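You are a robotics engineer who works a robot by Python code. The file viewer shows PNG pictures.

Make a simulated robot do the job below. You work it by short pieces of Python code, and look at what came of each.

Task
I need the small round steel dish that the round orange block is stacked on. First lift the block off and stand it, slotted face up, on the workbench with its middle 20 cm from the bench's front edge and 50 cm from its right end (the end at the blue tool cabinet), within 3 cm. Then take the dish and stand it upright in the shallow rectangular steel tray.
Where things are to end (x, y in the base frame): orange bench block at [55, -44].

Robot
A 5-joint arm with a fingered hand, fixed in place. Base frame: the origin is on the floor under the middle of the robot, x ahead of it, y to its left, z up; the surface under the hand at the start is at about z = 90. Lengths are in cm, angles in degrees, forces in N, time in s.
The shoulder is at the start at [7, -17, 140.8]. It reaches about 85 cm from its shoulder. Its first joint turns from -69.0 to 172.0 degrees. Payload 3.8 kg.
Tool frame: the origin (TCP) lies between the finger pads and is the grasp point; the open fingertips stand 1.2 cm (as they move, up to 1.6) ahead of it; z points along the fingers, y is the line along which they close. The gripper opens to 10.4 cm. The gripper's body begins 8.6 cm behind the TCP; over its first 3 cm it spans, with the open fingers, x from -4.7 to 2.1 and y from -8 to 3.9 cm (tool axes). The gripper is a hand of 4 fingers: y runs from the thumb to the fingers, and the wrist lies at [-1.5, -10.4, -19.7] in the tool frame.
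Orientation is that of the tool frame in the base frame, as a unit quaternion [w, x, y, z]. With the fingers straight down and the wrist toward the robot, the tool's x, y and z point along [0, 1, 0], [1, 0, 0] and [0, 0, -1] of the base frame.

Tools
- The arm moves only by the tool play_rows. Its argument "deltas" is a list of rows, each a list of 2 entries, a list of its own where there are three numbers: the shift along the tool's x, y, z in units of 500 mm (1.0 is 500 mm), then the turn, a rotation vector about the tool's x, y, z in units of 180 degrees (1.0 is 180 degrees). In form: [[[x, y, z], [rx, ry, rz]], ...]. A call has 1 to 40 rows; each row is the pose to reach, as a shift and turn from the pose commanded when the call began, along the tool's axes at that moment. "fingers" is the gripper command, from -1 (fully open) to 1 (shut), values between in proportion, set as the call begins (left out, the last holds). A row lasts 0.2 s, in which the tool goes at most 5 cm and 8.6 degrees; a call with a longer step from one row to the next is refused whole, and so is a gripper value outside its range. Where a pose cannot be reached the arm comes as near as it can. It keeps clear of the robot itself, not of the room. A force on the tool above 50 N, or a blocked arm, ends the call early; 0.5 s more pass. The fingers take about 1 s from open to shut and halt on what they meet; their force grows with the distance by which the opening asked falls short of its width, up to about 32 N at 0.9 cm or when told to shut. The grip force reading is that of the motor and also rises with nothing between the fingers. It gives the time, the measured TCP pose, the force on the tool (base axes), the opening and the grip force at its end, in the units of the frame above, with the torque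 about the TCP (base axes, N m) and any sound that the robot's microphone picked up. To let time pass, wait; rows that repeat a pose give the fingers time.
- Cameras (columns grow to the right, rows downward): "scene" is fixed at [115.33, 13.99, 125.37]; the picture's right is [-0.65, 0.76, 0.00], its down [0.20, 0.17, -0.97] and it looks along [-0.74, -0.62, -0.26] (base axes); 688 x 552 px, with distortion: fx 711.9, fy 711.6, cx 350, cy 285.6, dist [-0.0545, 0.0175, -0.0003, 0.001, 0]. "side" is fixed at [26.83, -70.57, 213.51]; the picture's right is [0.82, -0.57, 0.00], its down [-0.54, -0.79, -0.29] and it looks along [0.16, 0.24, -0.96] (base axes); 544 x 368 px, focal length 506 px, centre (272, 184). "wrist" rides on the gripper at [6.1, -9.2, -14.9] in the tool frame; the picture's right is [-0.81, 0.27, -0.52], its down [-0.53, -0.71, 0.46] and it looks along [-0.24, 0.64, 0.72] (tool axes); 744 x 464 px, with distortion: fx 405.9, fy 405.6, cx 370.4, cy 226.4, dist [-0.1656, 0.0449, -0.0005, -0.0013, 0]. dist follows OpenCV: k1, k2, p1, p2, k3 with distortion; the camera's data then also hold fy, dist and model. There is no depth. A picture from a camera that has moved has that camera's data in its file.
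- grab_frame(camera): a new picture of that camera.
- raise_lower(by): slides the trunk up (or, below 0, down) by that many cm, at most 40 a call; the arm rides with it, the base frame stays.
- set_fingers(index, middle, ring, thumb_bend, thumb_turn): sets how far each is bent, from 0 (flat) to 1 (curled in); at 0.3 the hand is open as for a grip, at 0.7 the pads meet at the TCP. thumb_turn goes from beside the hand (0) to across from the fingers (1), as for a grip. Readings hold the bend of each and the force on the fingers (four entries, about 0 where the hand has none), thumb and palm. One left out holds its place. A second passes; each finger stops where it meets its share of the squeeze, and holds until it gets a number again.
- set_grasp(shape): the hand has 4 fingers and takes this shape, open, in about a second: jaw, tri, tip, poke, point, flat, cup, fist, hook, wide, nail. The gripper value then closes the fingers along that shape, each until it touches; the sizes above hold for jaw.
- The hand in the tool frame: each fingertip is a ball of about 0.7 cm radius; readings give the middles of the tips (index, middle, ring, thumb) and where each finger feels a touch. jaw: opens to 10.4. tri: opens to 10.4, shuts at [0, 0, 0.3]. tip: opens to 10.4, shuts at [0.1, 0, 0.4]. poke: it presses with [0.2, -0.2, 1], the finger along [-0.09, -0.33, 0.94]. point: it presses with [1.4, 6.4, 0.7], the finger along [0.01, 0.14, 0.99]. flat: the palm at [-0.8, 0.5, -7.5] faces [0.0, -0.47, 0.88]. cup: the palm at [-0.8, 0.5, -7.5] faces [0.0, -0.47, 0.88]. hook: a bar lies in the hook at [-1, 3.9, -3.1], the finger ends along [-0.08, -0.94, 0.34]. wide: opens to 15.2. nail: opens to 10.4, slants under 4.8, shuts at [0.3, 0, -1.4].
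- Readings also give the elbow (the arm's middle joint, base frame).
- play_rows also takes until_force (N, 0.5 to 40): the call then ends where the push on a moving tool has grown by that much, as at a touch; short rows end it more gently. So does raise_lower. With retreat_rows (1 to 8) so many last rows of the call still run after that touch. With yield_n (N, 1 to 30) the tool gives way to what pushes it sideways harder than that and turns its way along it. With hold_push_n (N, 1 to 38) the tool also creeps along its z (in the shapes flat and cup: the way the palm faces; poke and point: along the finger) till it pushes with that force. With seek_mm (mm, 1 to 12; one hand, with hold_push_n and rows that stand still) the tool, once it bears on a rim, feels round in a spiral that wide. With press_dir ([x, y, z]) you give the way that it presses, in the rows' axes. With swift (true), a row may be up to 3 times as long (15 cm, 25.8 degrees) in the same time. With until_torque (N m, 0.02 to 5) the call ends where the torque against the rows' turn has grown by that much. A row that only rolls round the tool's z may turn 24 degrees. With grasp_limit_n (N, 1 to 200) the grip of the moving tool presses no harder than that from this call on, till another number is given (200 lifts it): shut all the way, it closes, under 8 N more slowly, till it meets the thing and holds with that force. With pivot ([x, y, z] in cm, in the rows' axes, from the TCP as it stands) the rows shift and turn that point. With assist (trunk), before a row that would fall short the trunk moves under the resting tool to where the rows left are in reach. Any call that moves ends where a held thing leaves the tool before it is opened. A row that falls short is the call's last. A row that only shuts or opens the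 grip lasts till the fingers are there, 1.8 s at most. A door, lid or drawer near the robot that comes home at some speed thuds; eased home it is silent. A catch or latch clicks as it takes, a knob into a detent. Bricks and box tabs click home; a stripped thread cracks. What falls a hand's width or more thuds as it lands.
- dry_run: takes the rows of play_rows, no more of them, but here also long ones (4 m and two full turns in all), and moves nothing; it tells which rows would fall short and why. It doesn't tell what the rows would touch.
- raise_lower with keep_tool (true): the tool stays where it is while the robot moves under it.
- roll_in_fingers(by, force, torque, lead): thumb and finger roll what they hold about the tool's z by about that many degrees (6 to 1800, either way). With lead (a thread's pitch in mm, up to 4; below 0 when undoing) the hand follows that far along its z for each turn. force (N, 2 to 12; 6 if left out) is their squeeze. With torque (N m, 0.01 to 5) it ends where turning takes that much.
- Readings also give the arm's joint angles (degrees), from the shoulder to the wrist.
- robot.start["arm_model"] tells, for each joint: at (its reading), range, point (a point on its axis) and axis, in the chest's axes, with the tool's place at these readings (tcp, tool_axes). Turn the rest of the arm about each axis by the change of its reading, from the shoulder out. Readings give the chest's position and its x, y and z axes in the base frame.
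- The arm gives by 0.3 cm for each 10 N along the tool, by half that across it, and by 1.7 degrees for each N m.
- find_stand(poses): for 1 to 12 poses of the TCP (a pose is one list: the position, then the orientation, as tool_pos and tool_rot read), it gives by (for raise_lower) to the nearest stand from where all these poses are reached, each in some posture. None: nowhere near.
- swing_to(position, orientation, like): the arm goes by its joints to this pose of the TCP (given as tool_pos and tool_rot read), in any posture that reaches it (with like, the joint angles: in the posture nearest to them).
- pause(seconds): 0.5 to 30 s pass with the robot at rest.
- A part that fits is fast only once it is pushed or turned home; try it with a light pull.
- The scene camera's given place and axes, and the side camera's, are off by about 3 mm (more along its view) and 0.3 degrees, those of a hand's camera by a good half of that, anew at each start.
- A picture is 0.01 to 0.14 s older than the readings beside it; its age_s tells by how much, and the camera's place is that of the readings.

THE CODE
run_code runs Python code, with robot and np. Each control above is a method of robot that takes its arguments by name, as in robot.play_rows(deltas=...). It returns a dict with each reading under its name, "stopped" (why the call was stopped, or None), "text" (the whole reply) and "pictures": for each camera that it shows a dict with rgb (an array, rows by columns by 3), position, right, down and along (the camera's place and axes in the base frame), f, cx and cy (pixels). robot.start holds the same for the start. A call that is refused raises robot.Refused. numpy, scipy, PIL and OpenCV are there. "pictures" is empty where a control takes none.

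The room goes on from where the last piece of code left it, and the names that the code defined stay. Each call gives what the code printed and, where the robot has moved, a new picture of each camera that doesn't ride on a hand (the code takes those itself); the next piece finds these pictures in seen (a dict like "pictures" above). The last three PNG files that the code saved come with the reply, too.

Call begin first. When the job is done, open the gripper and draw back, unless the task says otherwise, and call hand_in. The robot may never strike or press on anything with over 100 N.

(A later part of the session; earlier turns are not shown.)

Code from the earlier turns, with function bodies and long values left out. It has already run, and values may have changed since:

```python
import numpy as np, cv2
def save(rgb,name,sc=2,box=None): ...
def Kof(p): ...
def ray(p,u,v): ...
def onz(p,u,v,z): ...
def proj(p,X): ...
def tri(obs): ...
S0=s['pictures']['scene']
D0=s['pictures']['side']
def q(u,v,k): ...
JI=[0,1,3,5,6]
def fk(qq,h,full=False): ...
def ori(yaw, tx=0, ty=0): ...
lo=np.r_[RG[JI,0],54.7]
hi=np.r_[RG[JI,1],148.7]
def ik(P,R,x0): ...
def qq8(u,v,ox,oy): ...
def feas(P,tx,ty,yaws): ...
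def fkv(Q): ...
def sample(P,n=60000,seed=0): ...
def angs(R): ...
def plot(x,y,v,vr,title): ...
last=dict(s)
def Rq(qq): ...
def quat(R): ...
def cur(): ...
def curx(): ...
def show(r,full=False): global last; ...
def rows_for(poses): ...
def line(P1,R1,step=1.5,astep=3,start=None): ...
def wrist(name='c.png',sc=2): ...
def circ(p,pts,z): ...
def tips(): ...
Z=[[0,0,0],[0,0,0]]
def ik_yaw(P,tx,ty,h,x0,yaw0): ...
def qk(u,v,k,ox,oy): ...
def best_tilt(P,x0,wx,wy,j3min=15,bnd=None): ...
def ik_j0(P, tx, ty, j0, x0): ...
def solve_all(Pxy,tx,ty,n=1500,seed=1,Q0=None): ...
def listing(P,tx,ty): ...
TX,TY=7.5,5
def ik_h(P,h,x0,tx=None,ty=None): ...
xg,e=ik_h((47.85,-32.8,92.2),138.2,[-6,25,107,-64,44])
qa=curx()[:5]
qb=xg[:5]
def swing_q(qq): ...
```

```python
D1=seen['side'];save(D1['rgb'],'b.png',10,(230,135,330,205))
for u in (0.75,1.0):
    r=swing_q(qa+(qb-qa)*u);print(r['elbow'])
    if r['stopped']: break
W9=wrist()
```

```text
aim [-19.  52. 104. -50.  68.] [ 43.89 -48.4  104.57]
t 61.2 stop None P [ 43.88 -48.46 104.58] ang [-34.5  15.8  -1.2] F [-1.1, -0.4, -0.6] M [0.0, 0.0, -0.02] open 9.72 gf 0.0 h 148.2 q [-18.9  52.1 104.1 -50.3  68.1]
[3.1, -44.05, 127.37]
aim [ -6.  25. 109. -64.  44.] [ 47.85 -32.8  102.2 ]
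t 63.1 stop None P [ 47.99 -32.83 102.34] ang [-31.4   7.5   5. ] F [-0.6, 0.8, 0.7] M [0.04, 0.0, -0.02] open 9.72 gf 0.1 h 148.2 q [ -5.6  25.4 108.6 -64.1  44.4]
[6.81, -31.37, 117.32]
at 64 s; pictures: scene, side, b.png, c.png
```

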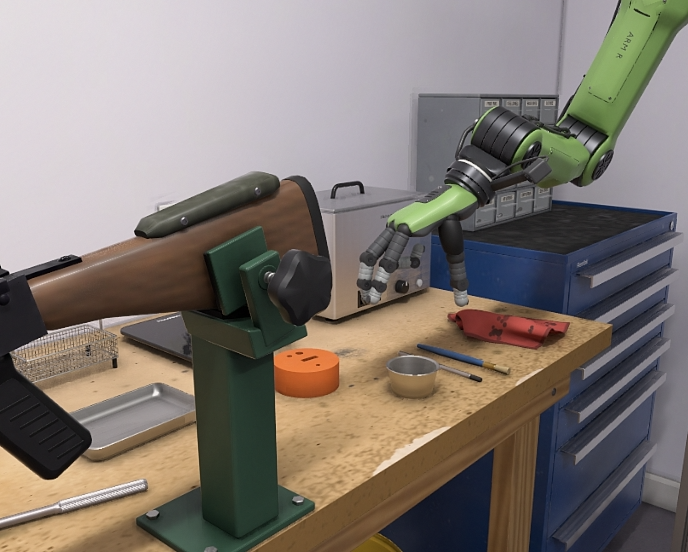

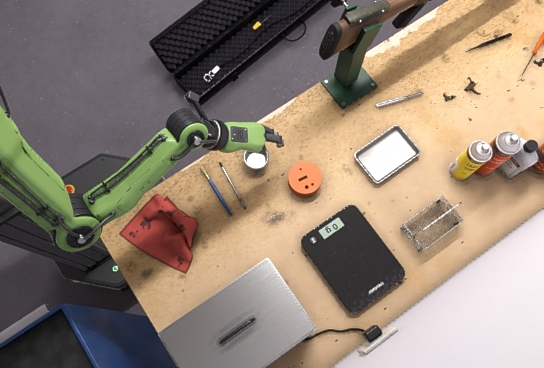

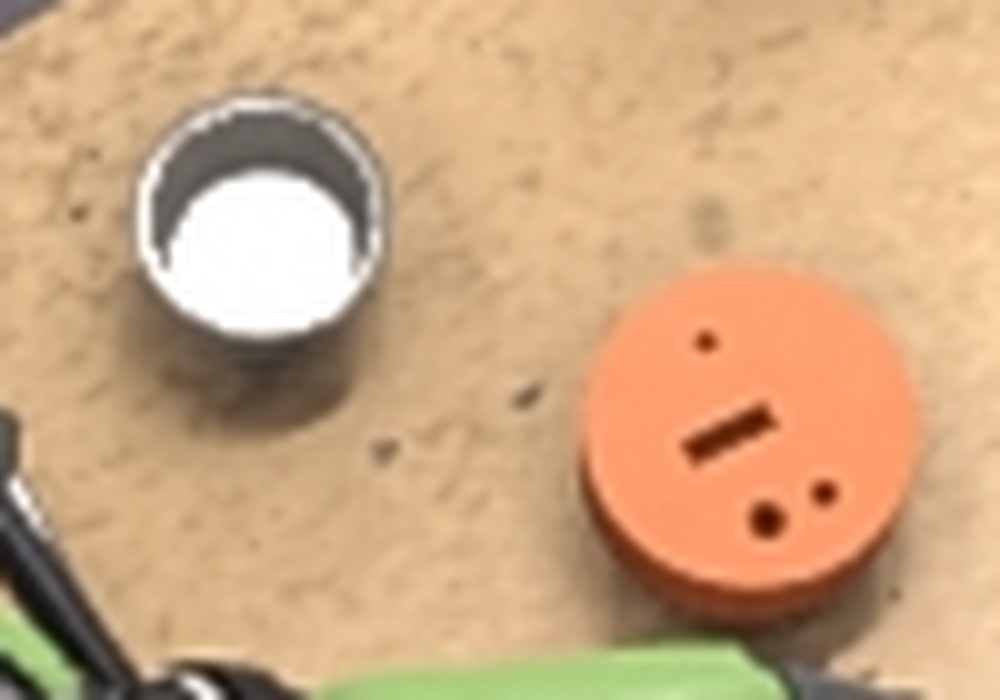

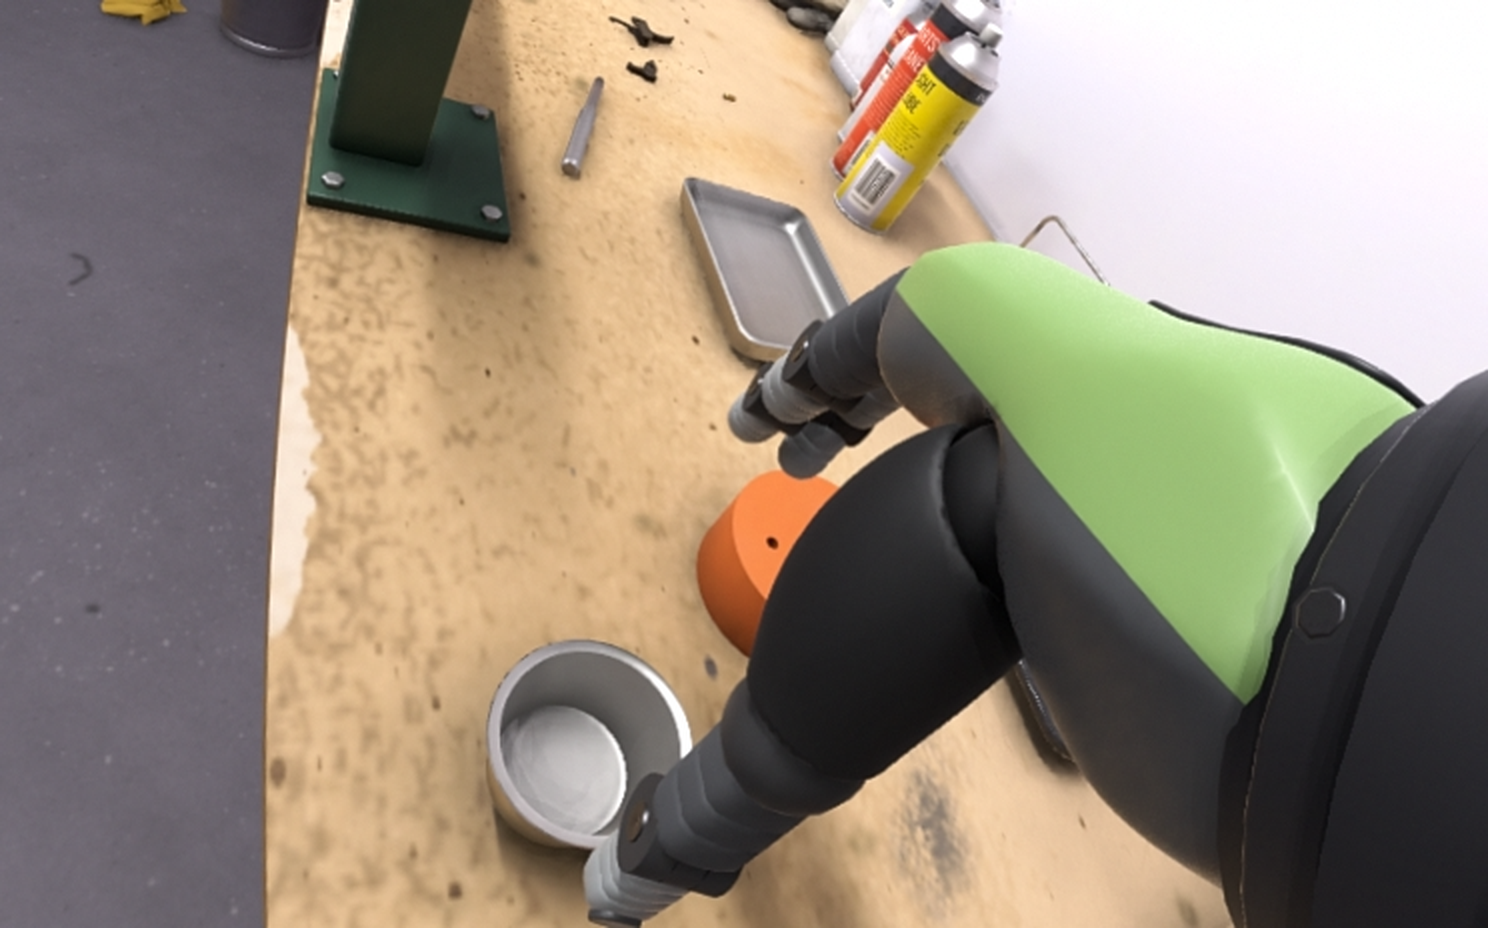

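```python
print('dish W9',circ(W9,[q(u,v,2) for u,v in [(582,641),(487,735),(691,745),(585,849),(515,668),(660,673),(520,815)]],93.55))
print('dish side',circ(D1,[qk(u,v,10,230,135) for u,v in [(132,217),(390,217),(260,88),(260,344),(170,126),(352,126)]],93.55))
print('block side',circ(D1,[qk(u,v,10,230,135) for u,v in [(583,425),(920,425),(750,260),(750,592),(632,308),(870,308),(632,542),(870,542)]],93.5))
print('tray',[onz(W9,*q(u,v,2),91.7) for u,v in [(688,179),(797,208),(748,338)]])
print([onz(D1,*qk(u,v,6,220,110),91.7) for u,v in [(930,172),(1128,168),(1075,352),(872,362)]])
for P in [(74,-50),(74.4,-50.2),(75,-50.3),(75.5,-50.4)]:
    Q,p,R,pts=solve_all(np.array(P),TX,TY,n=400);m=Q[:,1]<40
    if m.any(): print(P,'h-z',(-p[m,2]).min(),(-p[m,2]).max(),'j3max',Q[m,2].max())
    else: print(P,'none')
def plan(P1,n,x=None,P0=None,h=None):
    x=curx() if x is None else x;h=last['chest position'][2] if h is None else h
    P0=cur()[0] if P0 is None else np.array(P0,float);poses=[];qs=[]
    for k in range(1,n+1):
        u=k/n;u=0.5*u+0.5*u*u*(3-2*u)
        P=P0+(np.array(P1)-P0)*u
        x,e=ik_h(P,h,x);poses.append((P,ori(x[5],TX,TY)));qs.append(np.r_[x,e,fk(x[:5],h,True)[2][2]])
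    return poses,np.array(qs)
h=last['chest position'][2]
p1,q1=plan((74.4,-50.2,h-23),30);print(q1[::3],q1[-1])
print(robot.dry_run(deltas=rows_for(p1))['text'])
```

```text
dish W9 (array([ 47.73, -32.76,   3.26]), array([-0.02,  0.01, -0.05,  0.01, -0.03,  0.07,  0.01]))
dish side (array([ 48.  , -32.52,   3.33]), array([-0.09, -0.08,  0.09,  0.09,  0.  , -0.02]))
block side (array([ 54.98, -44.  ,   4.26]), array([-0.07, -0.06,  0.06,  0.09, -0.03,  0.04,  0.03, -0.06]))
tray [array([ 82.89, -45.89,  91.7 ]), array([ 83.35, -54.7 ,  91.7 ]), array([ 68.82, -45.99,  91.7 ])]
[array([ 76.4 , -45.31,  91.7 ]), array([ 83.55, -50.  ,  91.7 ]), array([ 76.43, -55.26,  91.7 ]), array([ 69.08, -50.74,  91.7 ])]
(74, -50) h-z 7.0129175754472755 30.018375205293466 j3max 33.30807625490088
(74.4, -50.2) h-z 9.537925905021702 27.42489891075985 j3max 28.499048336639905
(75, -50.3) h-z 15.06812908379489 21.801235589282808 j3max 18.101787299556886
(75.5, -50.4) none
[[ -4.33  25.52 108.16 -65.23  44.68 -32.31   0.     7.66 -31.56 117.44]
 [  0.    26.1  106.51 -68.8   45.75 -35.32   0.     9.99 -31.87 117.72]
 [  5.86  26.65 103.58 -72.68  46.41 -38.83   0.    13.07 -32.16 118.33]
 [ 12.91  27.09  99.06 -75.94  46.16 -42.2    0.    16.66 -32.39 119.41]
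 [ 20.76  27.37  92.82 -77.83  44.72 -44.81   0.    20.48 -32.54 121.07]
 [ 29.1   27.49  84.91 -77.95  42.04 -46.31   0.    24.26 -32.61 123.34]
 [ 37.72  27.46  75.43 -76.24  38.28 -46.62   0.    27.8  -32.59 126.2 ]
 [ 46.51  27.31  64.47 -72.83  33.72 -45.85   0.    30.95 -32.51 129.61]
 [ 55.45  27.11  52.02 -67.86  28.61 -44.21   0.    33.59 -32.4  133.52]
 [ 64.72  26.94  37.67 -61.23  23.02 -41.85   0.    35.65 -32.31 137.97]] [ 71.65  26.91  25.88 -55.27  18.74 -39.76   0.    36.69 -32.29 141.5 ]
every row is in reach
fingertips at the last pose, as now bent (base frame): [[79.3, -53.1, 125.6], [78.2, -54.5, 125.3], [71.3, -51.5, 130.3], [69.7, -46.3, 124.2]]
at 66 s; pictures: scene, side
```

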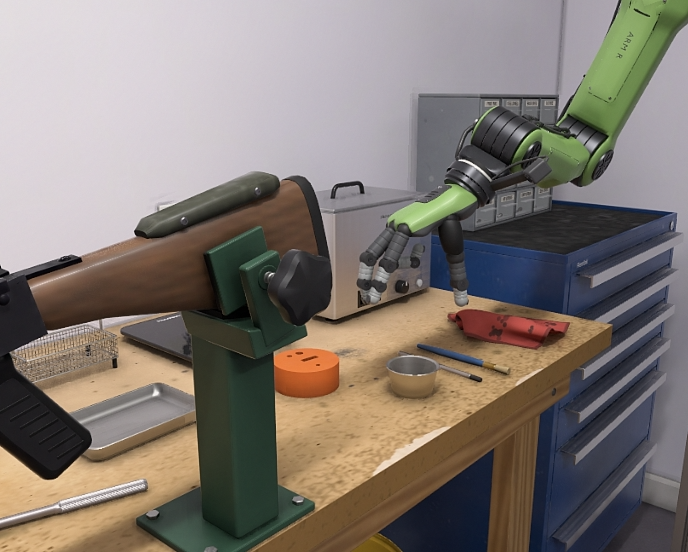

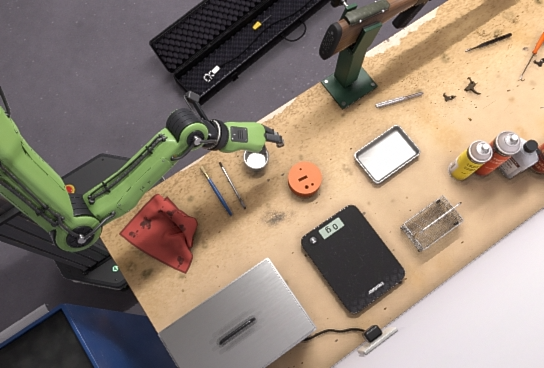

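```python
P,R=cur()
x,e=ik_h((47.87,-32.75,P[2]),last['chest position'][2],curx())
# aim so that the middle between the tips (0,0,0.3) lies on the dish's axis
Rg=ori(x[5],TX,TY);off=Rg@[0,0,0.3];print(off)
r=show(robot.play_rows(deltas=rows_for([(np.array([47.87-off[0],-32.75-off[1],P[2]]),Rg)]*4),fingers=-0.65));print(r['fingertips'])
r=show(robot.raise_lower(by=-6.5,until_force=4));print(tips())
W10=wrist()
S=robot.grab_frame(camera='scene')['pictures']['scene'];save(S['rgb'],'a.png',6,(330,270,500,420))
```

```text
[ 0.05  0.   -0.3 ]
t 69.7 stop None P [ 47.58 -32.72 102.13] ang [-31.4   7.4   5.2] F [0.3, 0.7, -0.2] M [-0.01, 0.01, 0.02] open 8.7 gf 0.1 h 148.2 q [ -6.   25.4 108.7 -63.9  44.6]
[[0.82, 4.83, 0.65], [-0.91, 4.85, 0.43], [-2.51, -0.68, -5.66], [0.04, -4.5, 0.38]]
t 74.2 stop None P [ 47.74 -32.68  95.68] ang [-31.4   7.4   5.2] F [0.3, -0.6, -0.1] M [-0.02, 0.03, -0.02] open 8.7 gf 0.1 h 141.78 q [ -5.9  25.3 108.8 -64.   44.5]
[[ 52.52 -34.41  96.  ]
 [ 51.61 -35.98  95.84]
 [ 44.99 -34.47 100.79]
 [ 43.49 -30.09  94.76]]
at 74 s; pictures: scene, side, c.png, a.png
```

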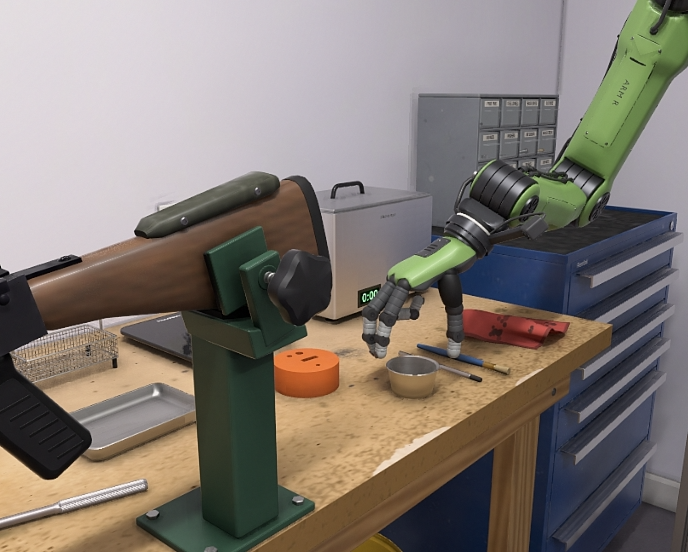

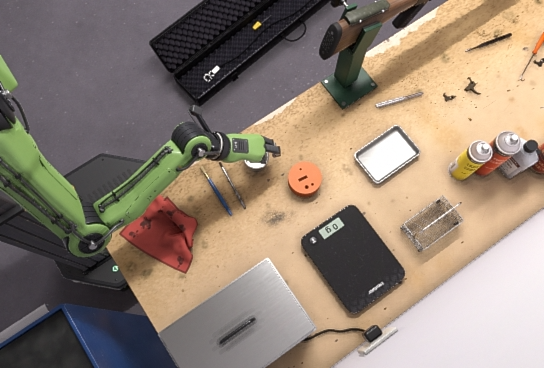

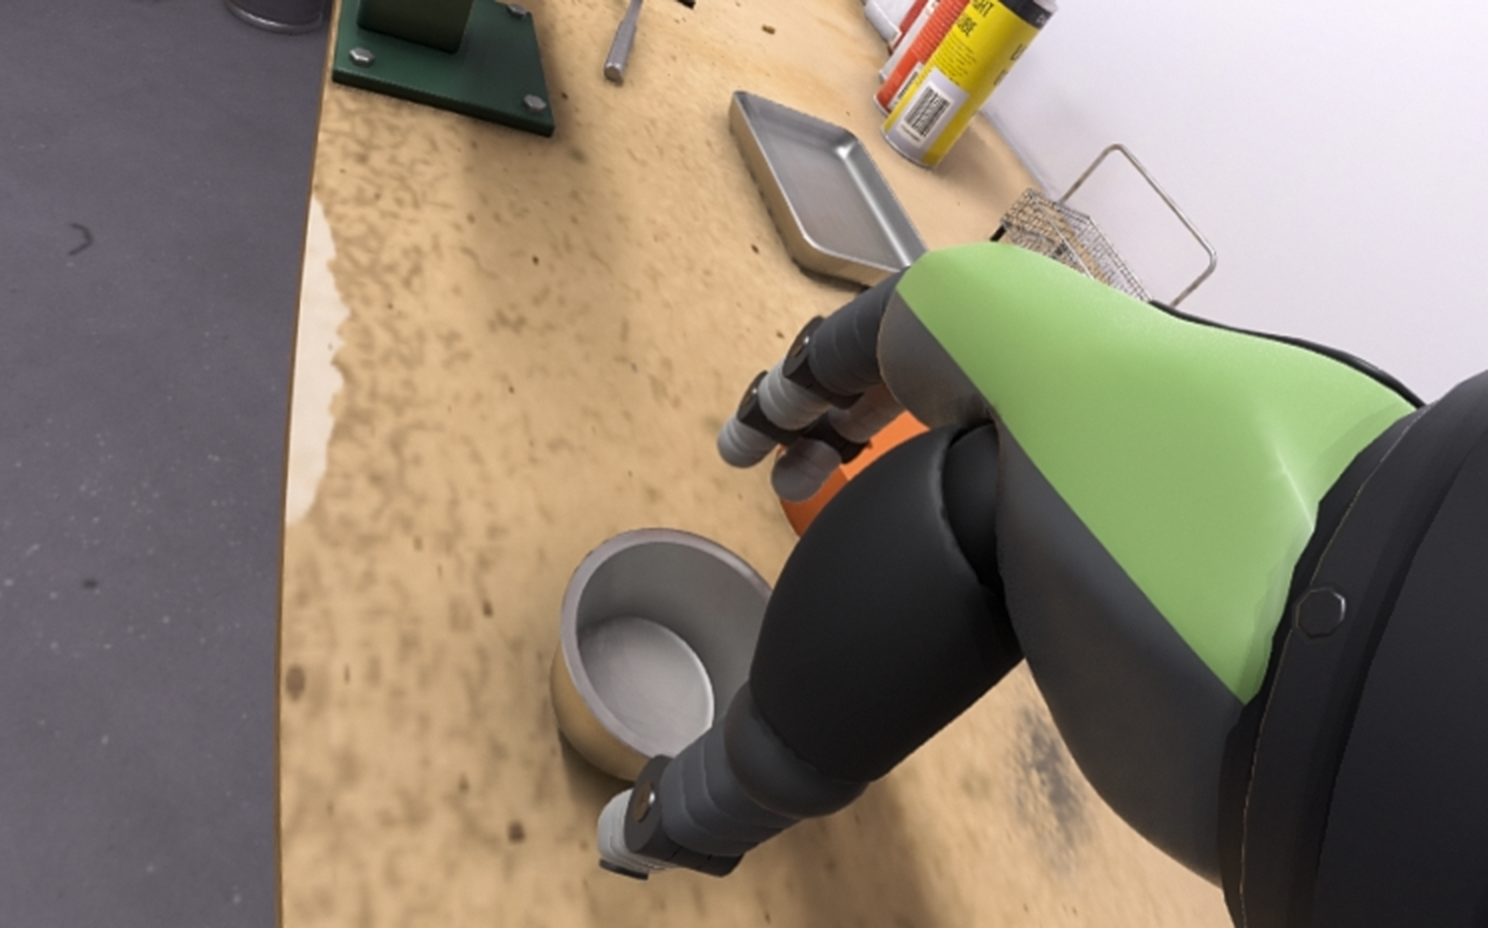

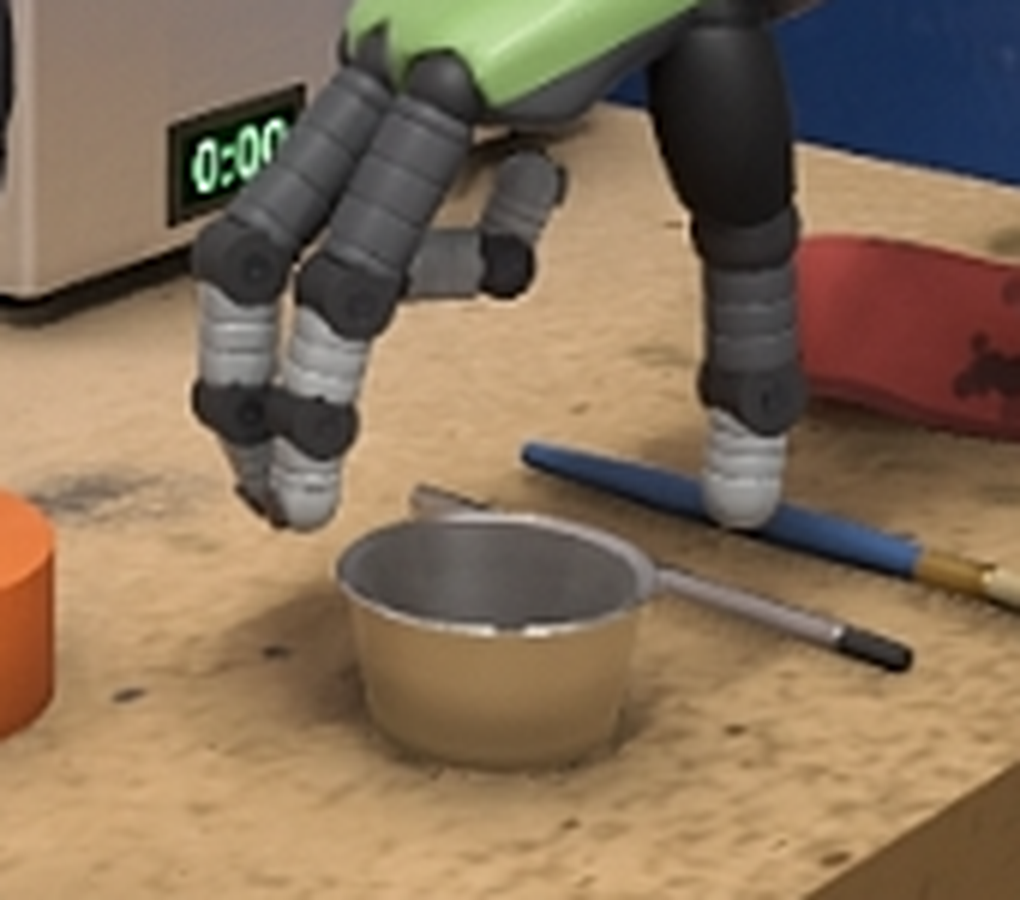

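```python
print('dish W10',circ(W10,[q(u,v,2) for u,v in [(652,528),(560,622),(770,587),(640,757),(590,552),(720,544),(582,695)]],93.55))
r=show(robot.raise_lower(by=-3.5,until_force=3));print(tips(),r['finger forces'])
S=robot.grab_frame(camera='scene')['pictures']['scene'];save(S['rgb'],'a.png',6,(330,290,500,420))
W11=wrist()
```

```text
dish W10 (array([ 47.88, -32.78,   3.29]), array([-0.  ,  0.01, -0.02,  0.04,  0.01,  0.02, -0.05]))
t 76.9 stop None P [ 47.68 -32.81  92.34] ang [-31.4   7.5   5.1] F [-0.3, -0.1, 0.7] M [-0.01, 0.0, 0.01] open 8.7 gf 0.1 h 138.26 q [ -6.   25.4 108.8 -63.9  44.6]
[[ 52.46 -34.54  92.67]
 [ 51.55 -36.11  92.51]
 [ 44.93 -34.59  97.45]
 [ 43.44 -30.22  91.41]] [0.0, 0.0, 0.0, 0.0, 0.0, 0.1]
at 77 s; pictures: scene, side, a.png, c.png
```

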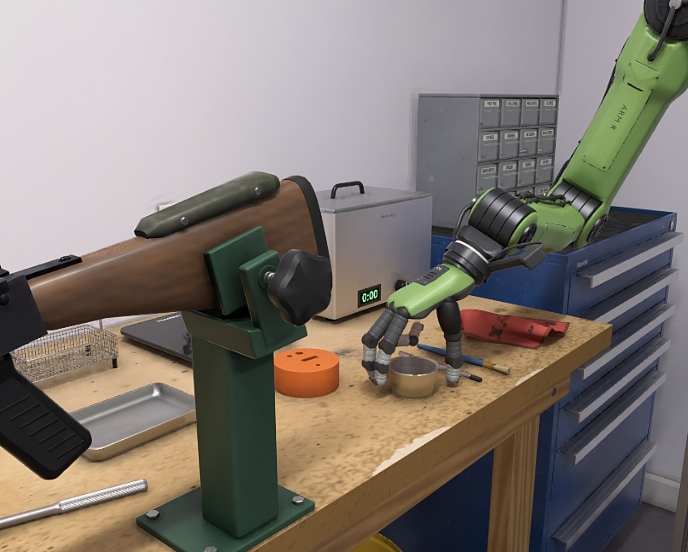

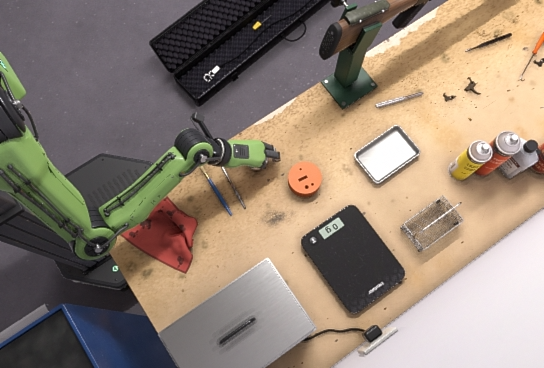

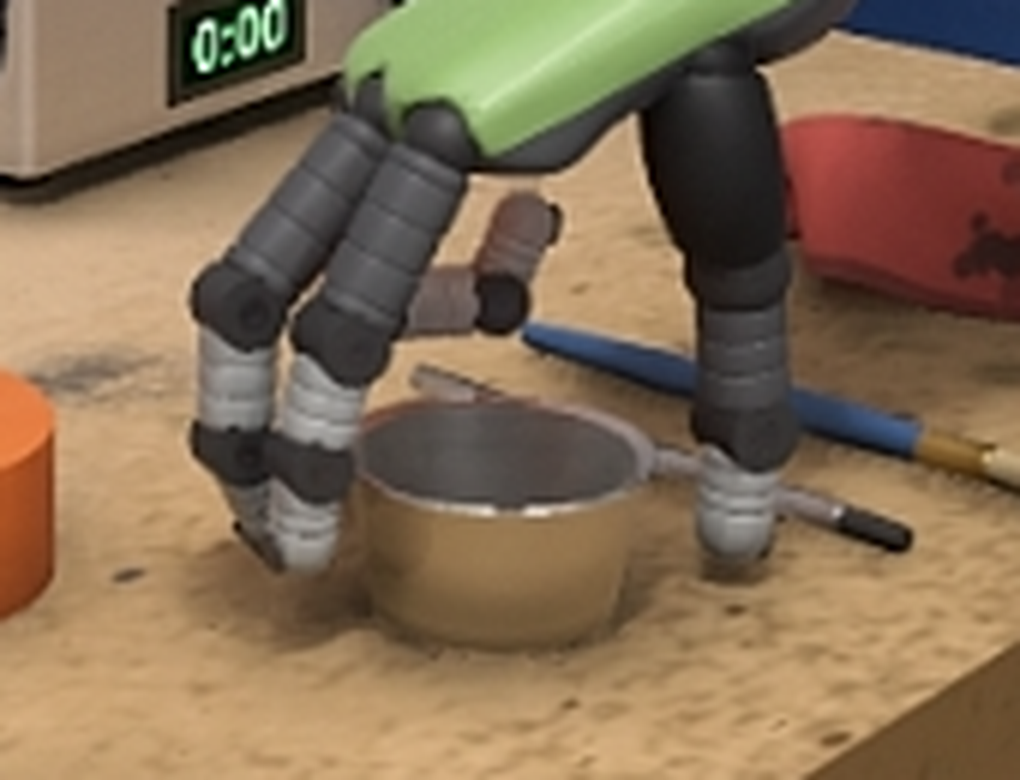

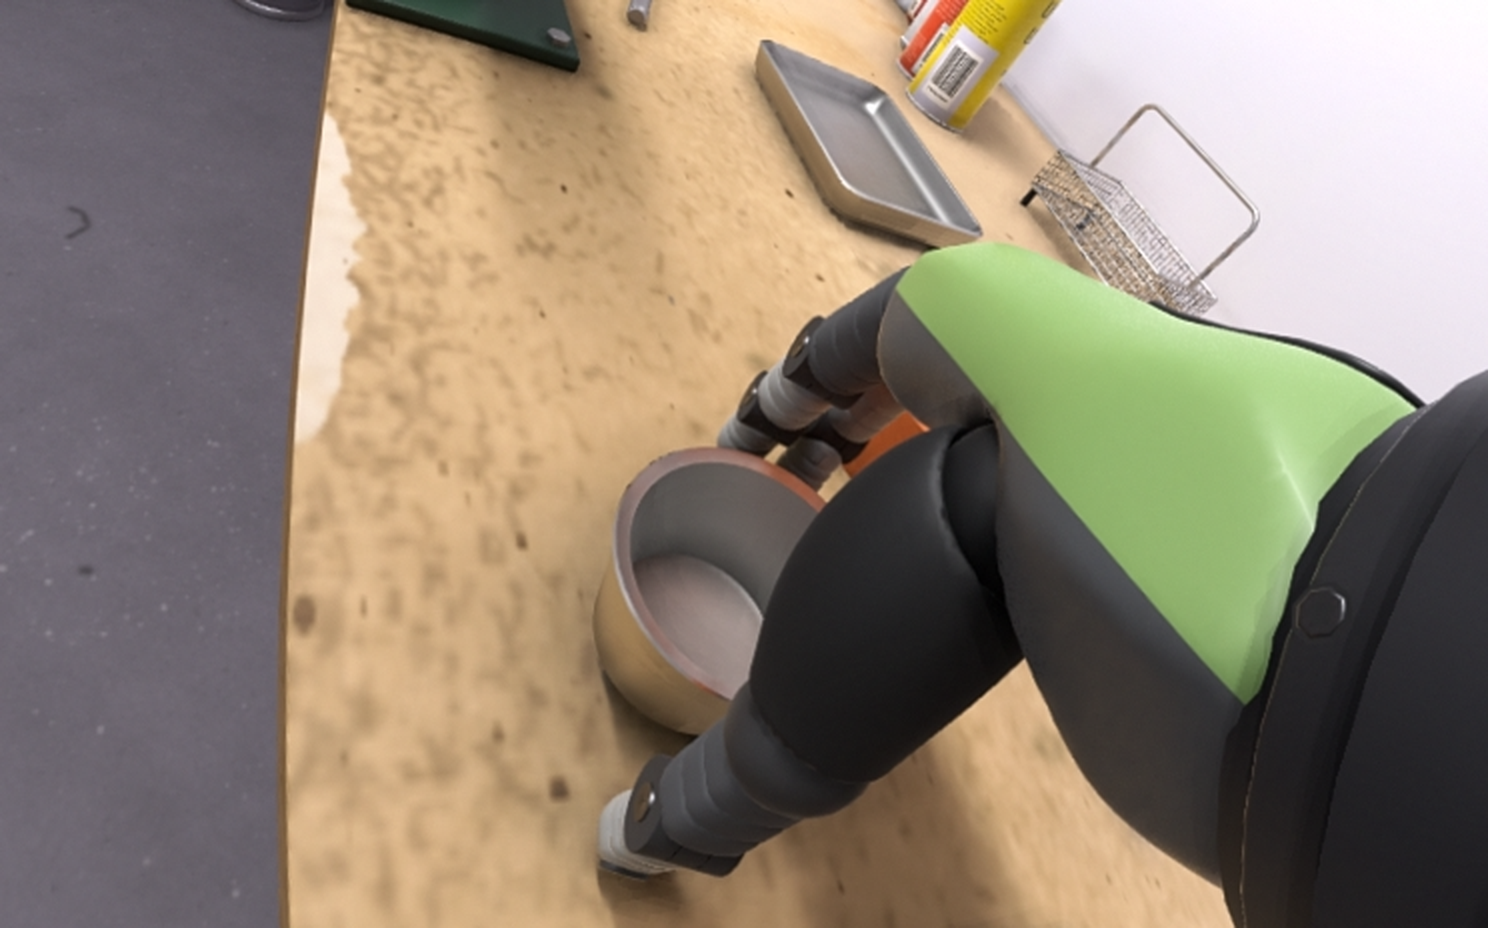

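```python
P,R=cur()
r=show(robot.play_rows(deltas=rows_for([(np.array([47.82,-32.78,92.1]),R)]*3),until_force=4))
r=show(robot.play_rows(deltas=[Z]*10,fingers=1,grasp_limit_n=4),True);print(tips())
S=robot.grab_frame(camera='scene')['pictures']['scene'];save(S['rgb'],'a.png',6,(330,290,500,420))
W12=wrist()
```

```text
t 77.7 stop None P [ 47.92 -32.73  91.78] ang [-31.3   7.3   5.3] F [-0.3, 0.0, 0.0] M [-0.03, -0.01, 0.04] open 8.7 gf 0.0 h 138.25 q [ -5.8  25.1 108.1 -63.4  44.3]
t 81.1 stop None P [ 47.92 -32.74  91.77] ang [-31.4   7.3   5.4] F [1.3, 0.3, 0.0] M [0.02, 0.0, 0.02] open 4.93 gf 4.3 h 138.25 q [ -5.8  25.1 108.1 -63.4  44.4]
t: 81.1
tool_pos: [47.92, -32.74, 91.77]
tool_rot: [0.033, 0.868, 0.491, 0.072]
ft_force: [1.3, 0.3, 0.0]
mean force: [-0.02, -0.11, -0.02]
moment: [0.02, 0.0, 0.02]
opening: 4.93
gripper_force: 4.3
shape: tri
bend: [0.53, 0.52, 1.0, 0.5, 1.0]
finger forces: [1.6, 2.3, 0.0, 0.0, 4.0, 0.1]
fingertips: [[0.91, 3.02, 0.34], [-0.85, 2.98, 0.4], [-2.52, -0.64, -6.17], [0.03, -3.66, 0.34]]
touch: [[0.74, 2.38, 0.21], [-0.8, 2.54, 0.18], -, [0.07, -3.05, 0.19]]
joint angles: [-5.8, 25.1, 0.0, 108.1, 0.0, -63.4, 44.4]
elbow: [6.62, -31.36, 107.0]
joints allow a turn about the tool's z of: [0.0, 0.0]
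trunk travel left (down, up): [-83.3, 10.7]
chest position: [-0.07, -0.02, 138.25]
chest axes: [[1.0, 0.0, 0.0], [0.0, 1.0, 0.0002], [0.0, -0.0002, 1.0]]
[[ 50.99 -33.51  91.9 ]
 [ 50.08 -35.    91.68]
 [ 45.13 -34.65  97.55]
 [ 44.89 -30.82  90.97]]
at 81 s; pictures: scene, side, a.png, c.png
```

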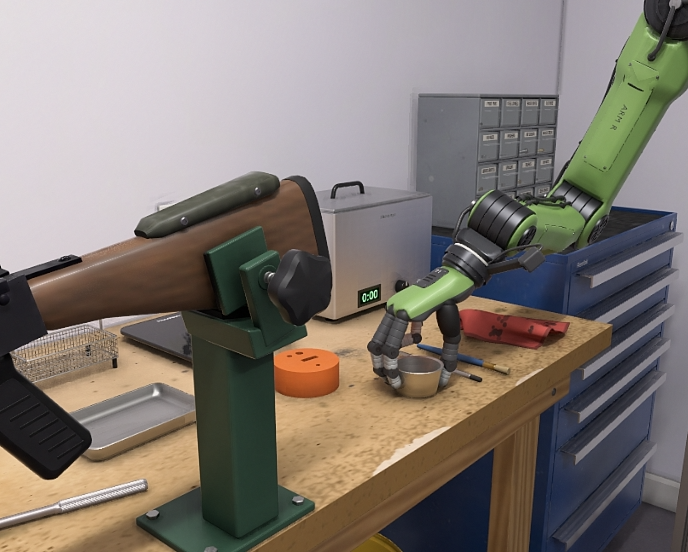

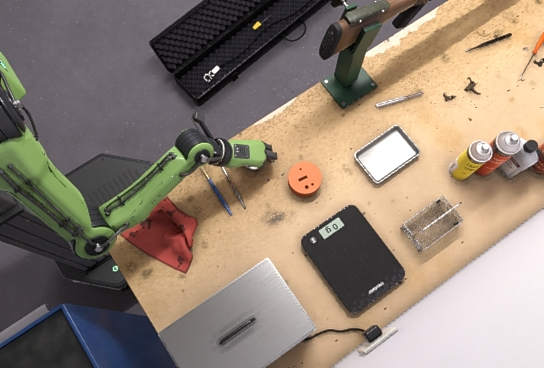

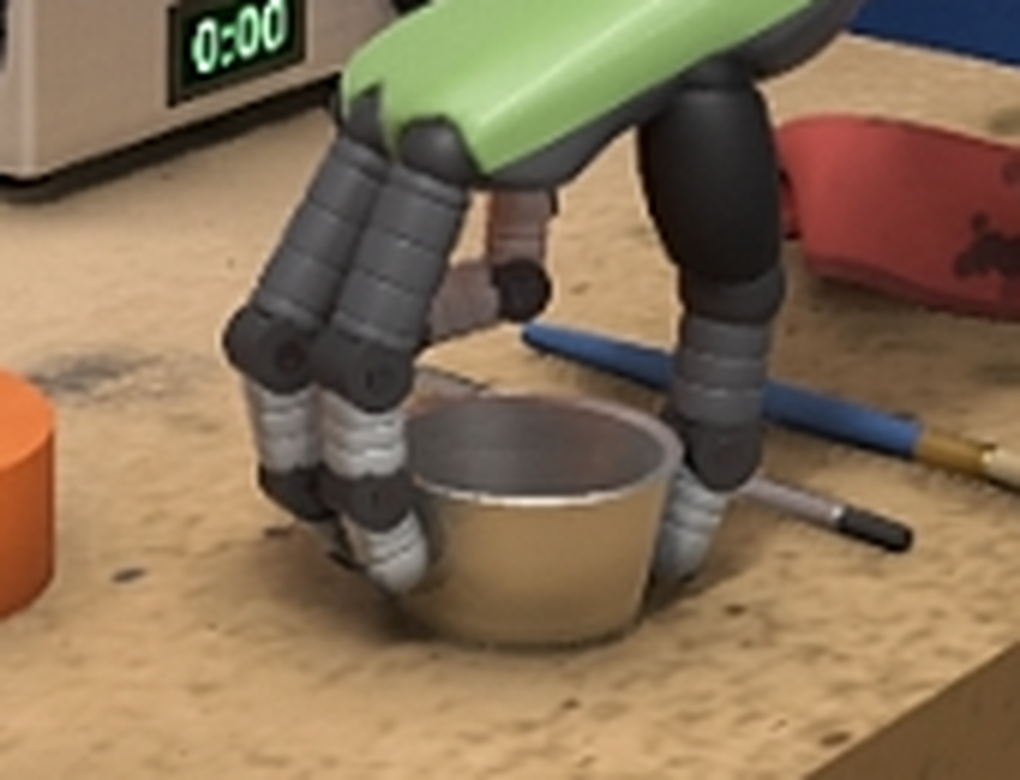

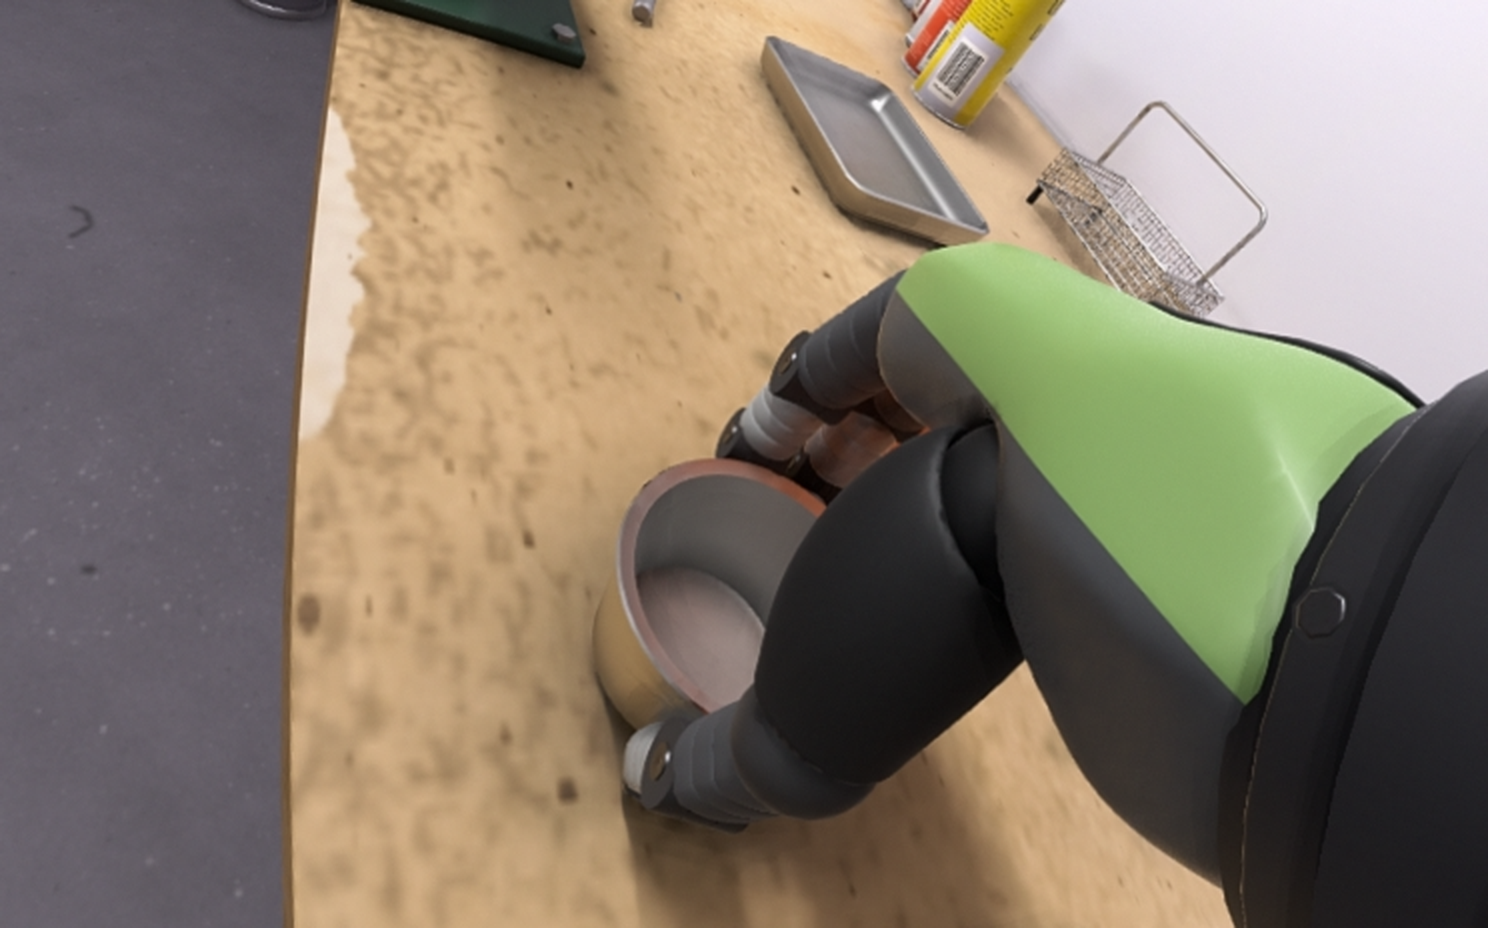

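```python
r=show(robot.play_rows(deltas=[Z]*4,fingers=1,grasp_limit_n=6));print(r['finger forces'],r['fingertips'],r['touch'])
r=show(robot.raise_lower(by=2.0,until_force=8));print(r['finger forces'],r['fingertips'],r['touch'])
r=show(robot.pause(seconds=1.0));print(r['mean force'],r['finger forces'],r['fingertips'],r['touch'])
S=robot.grab_frame(camera='scene')['pictures']['scene'];save(S['rgb'],'a.png',6,(330,290,500,420))
W13=wrist()
```

```text
t 82.0 stop None P [ 47.92 -32.74  91.78] ang [-31.3   7.3   5.3] F [0.0, -0.3, 0.0] M [0.03, 0.0, -0.02] open 4.87 gf 6.4 h 138.25 q [ -5.8  25.1 108.1 -63.4  44.4]
[2.6, 3.5, 0.0, 0.0, 6.2, 0.0] [[0.77, 2.95, 0.36], [-0.76, 2.92, 0.41], [-2.5, -0.47, -6.59], [0.03, -3.66, 0.34]] [[0.73, 2.43, 0.19], [-0.83, 2.49, 0.18], None, [-0.12, -2.99, 0.21]]
t 83.9 stop None P [ 47.81 -32.78  93.87] ang [-31.5   7.4   5.3] F [-0.4, 0.2, 0.2] M [0.01, 0.0, 0.01] open 4.87 gf 6.1 h 140.0 q [ -5.7  25.2 108.2 -63.6  44.4]
[2.7, 3.6, 0.1, 0.1, 6.2, 0.0] [[0.77, 2.95, 0.36], [-0.76, 2.92, 0.41], [-2.5, -0.47, -6.59], [0.03, -3.66, 0.34]] [[0.74, 2.38, 0.18], [-0.8, 2.47, 0.25], None, [-0.08, -2.99, 0.19]]
t 84.9 stop None P [ 47.81 -32.76  93.9 ] ang [-31.5   7.4   5.3] F [0.7, 0.3, -0.4] M [0.01, -0.01, 0.0] open 4.87 gf 6.1 h 139.99 q [ -5.7  25.2 108.3 -63.7  44.4]
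[-0.06, 0.05, -0.31] [2.8, 3.6, 0.0, 0.1, 6.2, 0.1] [[0.77, 2.95, 0.36], [-0.76, 2.92, 0.41], [-2.5, -0.47, -6.59], [0.03, -3.66, 0.34]] [[0.76, 2.37, 0.2], [-0.84, 2.49, 0.19], None, [-0.12, -3.05, 0.24]]
at 85 s; pictures: scene, side, a.png, c.png
```

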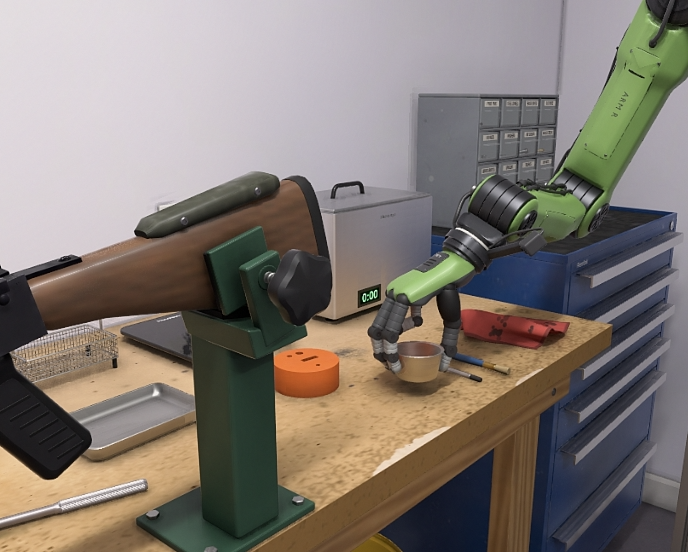

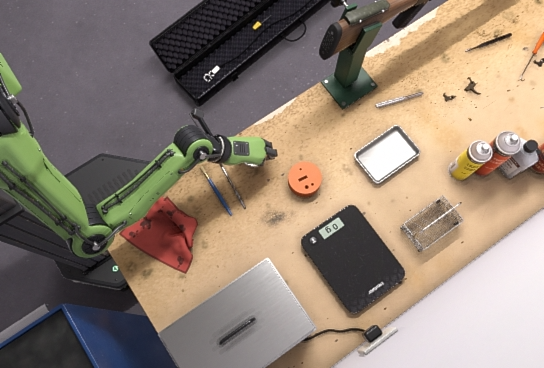

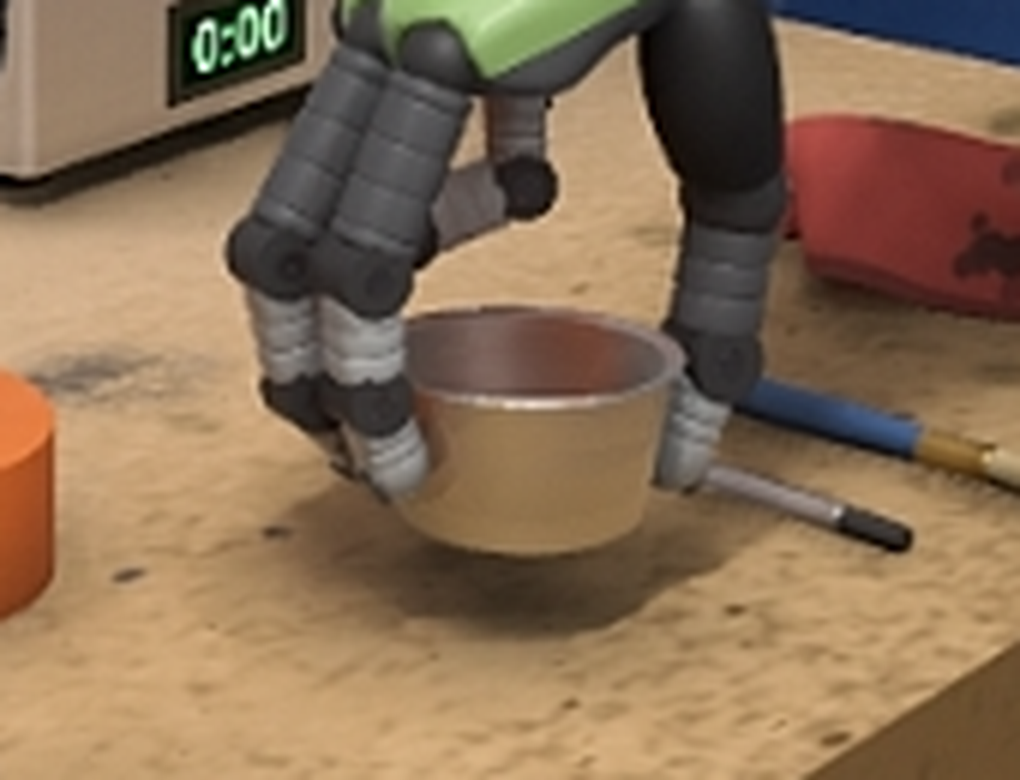

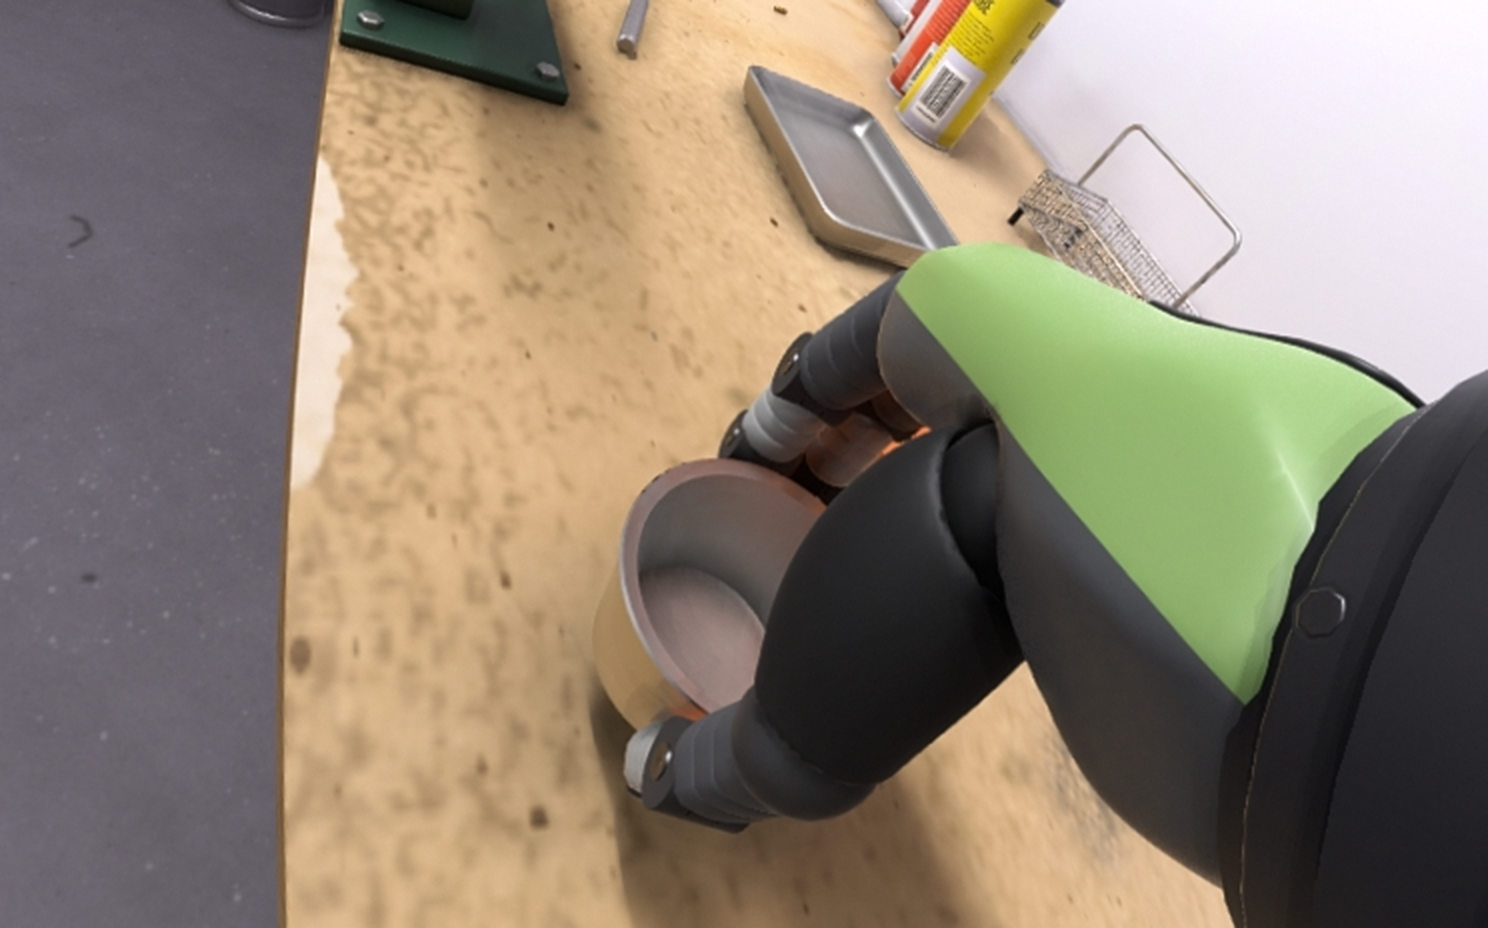

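```python
def go(P1,n,**kw):
    ps,qs=plan(P1,n);print('end',qs[-1],'maxerr',qs[:,6].max())
    rows=rows_for(ps);d=robot.dry_run(deltas=rows)['text']
    if 'every row' not in d or qs[:,6].max()>0.1: print(d);raise RuntimeError('not in reach')
    r=show(robot.play_rows(deltas=rows,**kw));print(r['finger forces'],r['elbow'])
    if r['stopped']: raise RuntimeError(r['stopped'])
    return r
go((48.5,-33,98.5),6)
go((65,-42,104),18)
r=show(robot.raise_lower(by=-5,until_force=6))
W14=wrist()
```

```text
end [ -2.36  26.81 114.3  -74.4   46.89 -35.14   0.     8.74 -32.25 109.61] maxerr 6.707824581257541e-10
t 86.6 stop None P [ 48.51 -33.    98.45] ang [-34.8   7.4   5. ] F [0.5, 0.4, -0.7] M [0.0, -0.05, 0.0] open 4.87 gf 6.1 h 139.99 q [ -2.3  26.7 114.1 -74.2  46.5]
[2.7, 3.6, 0.0, 0.1, 6.2, 0.1] [8.75, -32.13, 109.64]
end [ 32.16  25.12  75.18 -69.54  37.77 -42.57   0.    25.89 -31.34 115.56] maxerr 2.881101441686211e-11
t 88.5 stop stopped in row 8: the held thing left the tool; the commanded pose is now the measured one P [ 53.11 -35.46 100.13] ang [-39.2   7.3   5.2] F [-1.1, 0.2, -0.6] M [0.03, -0.02, -0.01] open 2.29 gf 0.1 h 140.01 q [  7.5  26.2 105.6 -76.6  45.9]
[0.1, 0.0, 0.0, 0.1, 0.0, 0.1] [13.91, -32.1, 110.31]
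Traceback (most recent call last):
  File "code28", line 9, in <module>
    go((65,-42,104),18)
    ~~^^^^^^^^^^^^^^^^^
  File "code28", line 6, in go
    if r['stopped']: raise RuntimeError(r['stopped'])
                     ^^^^^^^^^^^^^^^^^^^^^^^^^^^^^^^^
RuntimeError: stopped in row 8: the held thing left the tool; the commanded pose is now the measured one
at 89 s; pictures: scene, side
```

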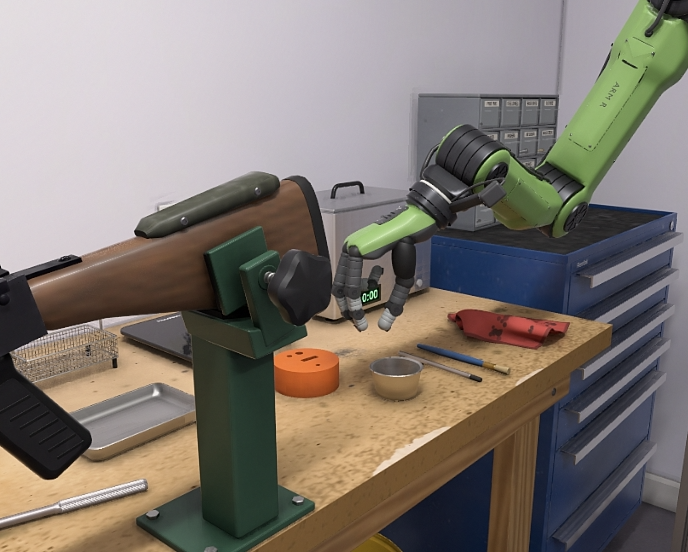

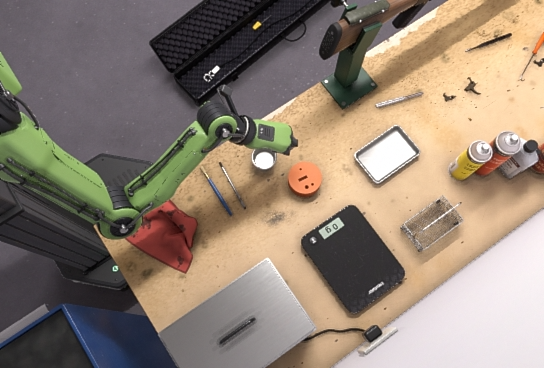

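```python
print(last['text'])
S=seen['scene'];D=seen['side']
save(S['rgb'],'a.png',6,(260,270,460,420));save(D['rgb'],'b.png',10,(230,125,330,205))
W14=wrist()
```

```text
t: 88.5
tool_pos: [53.11, -35.46, 100.13]
tool_rot: [0.038, 0.899, 0.43, 0.068]
ft_force: [-1.1, 0.2, -0.6]
moment: [0.03, -0.02, -0.01]
opening: 2.29
gripper_force: 0.1
shape: tri
bend: [0.61, 0.63, 0.95, 0.6, 1.0]
finger forces: [0.1, 0.0, 0.0, 0.1, 0.0, 0.1]
fingertips: [[0.84, 1.77, 0.41], [-0.81, 1.76, 0.37], [-2.46, -0.73, -5.58], [0.0, -2.09, 0.31]]
joint angles: [7.5, 26.2, 0.0, 105.6, 0.0, -76.6, 45.9]
elbow: [13.91, -32.1, 110.31]
joints allow a turn about the tool's z of: [0.0, 0.0]
trunk travel left (down, up): [-85.3, 8.7]
chest position: [-0.09, 0.08, 140.01]
chest axes: [[1.0, 0.0, 0.0007], [0.0, 1.0, 0.0001], [-0.0007, -0.0001, 1.0]]
stopped in row 8: the held thing left the tool; the commanded pose is now the measured one
at 89 s; pictures: a.png, b.png, c.png
```

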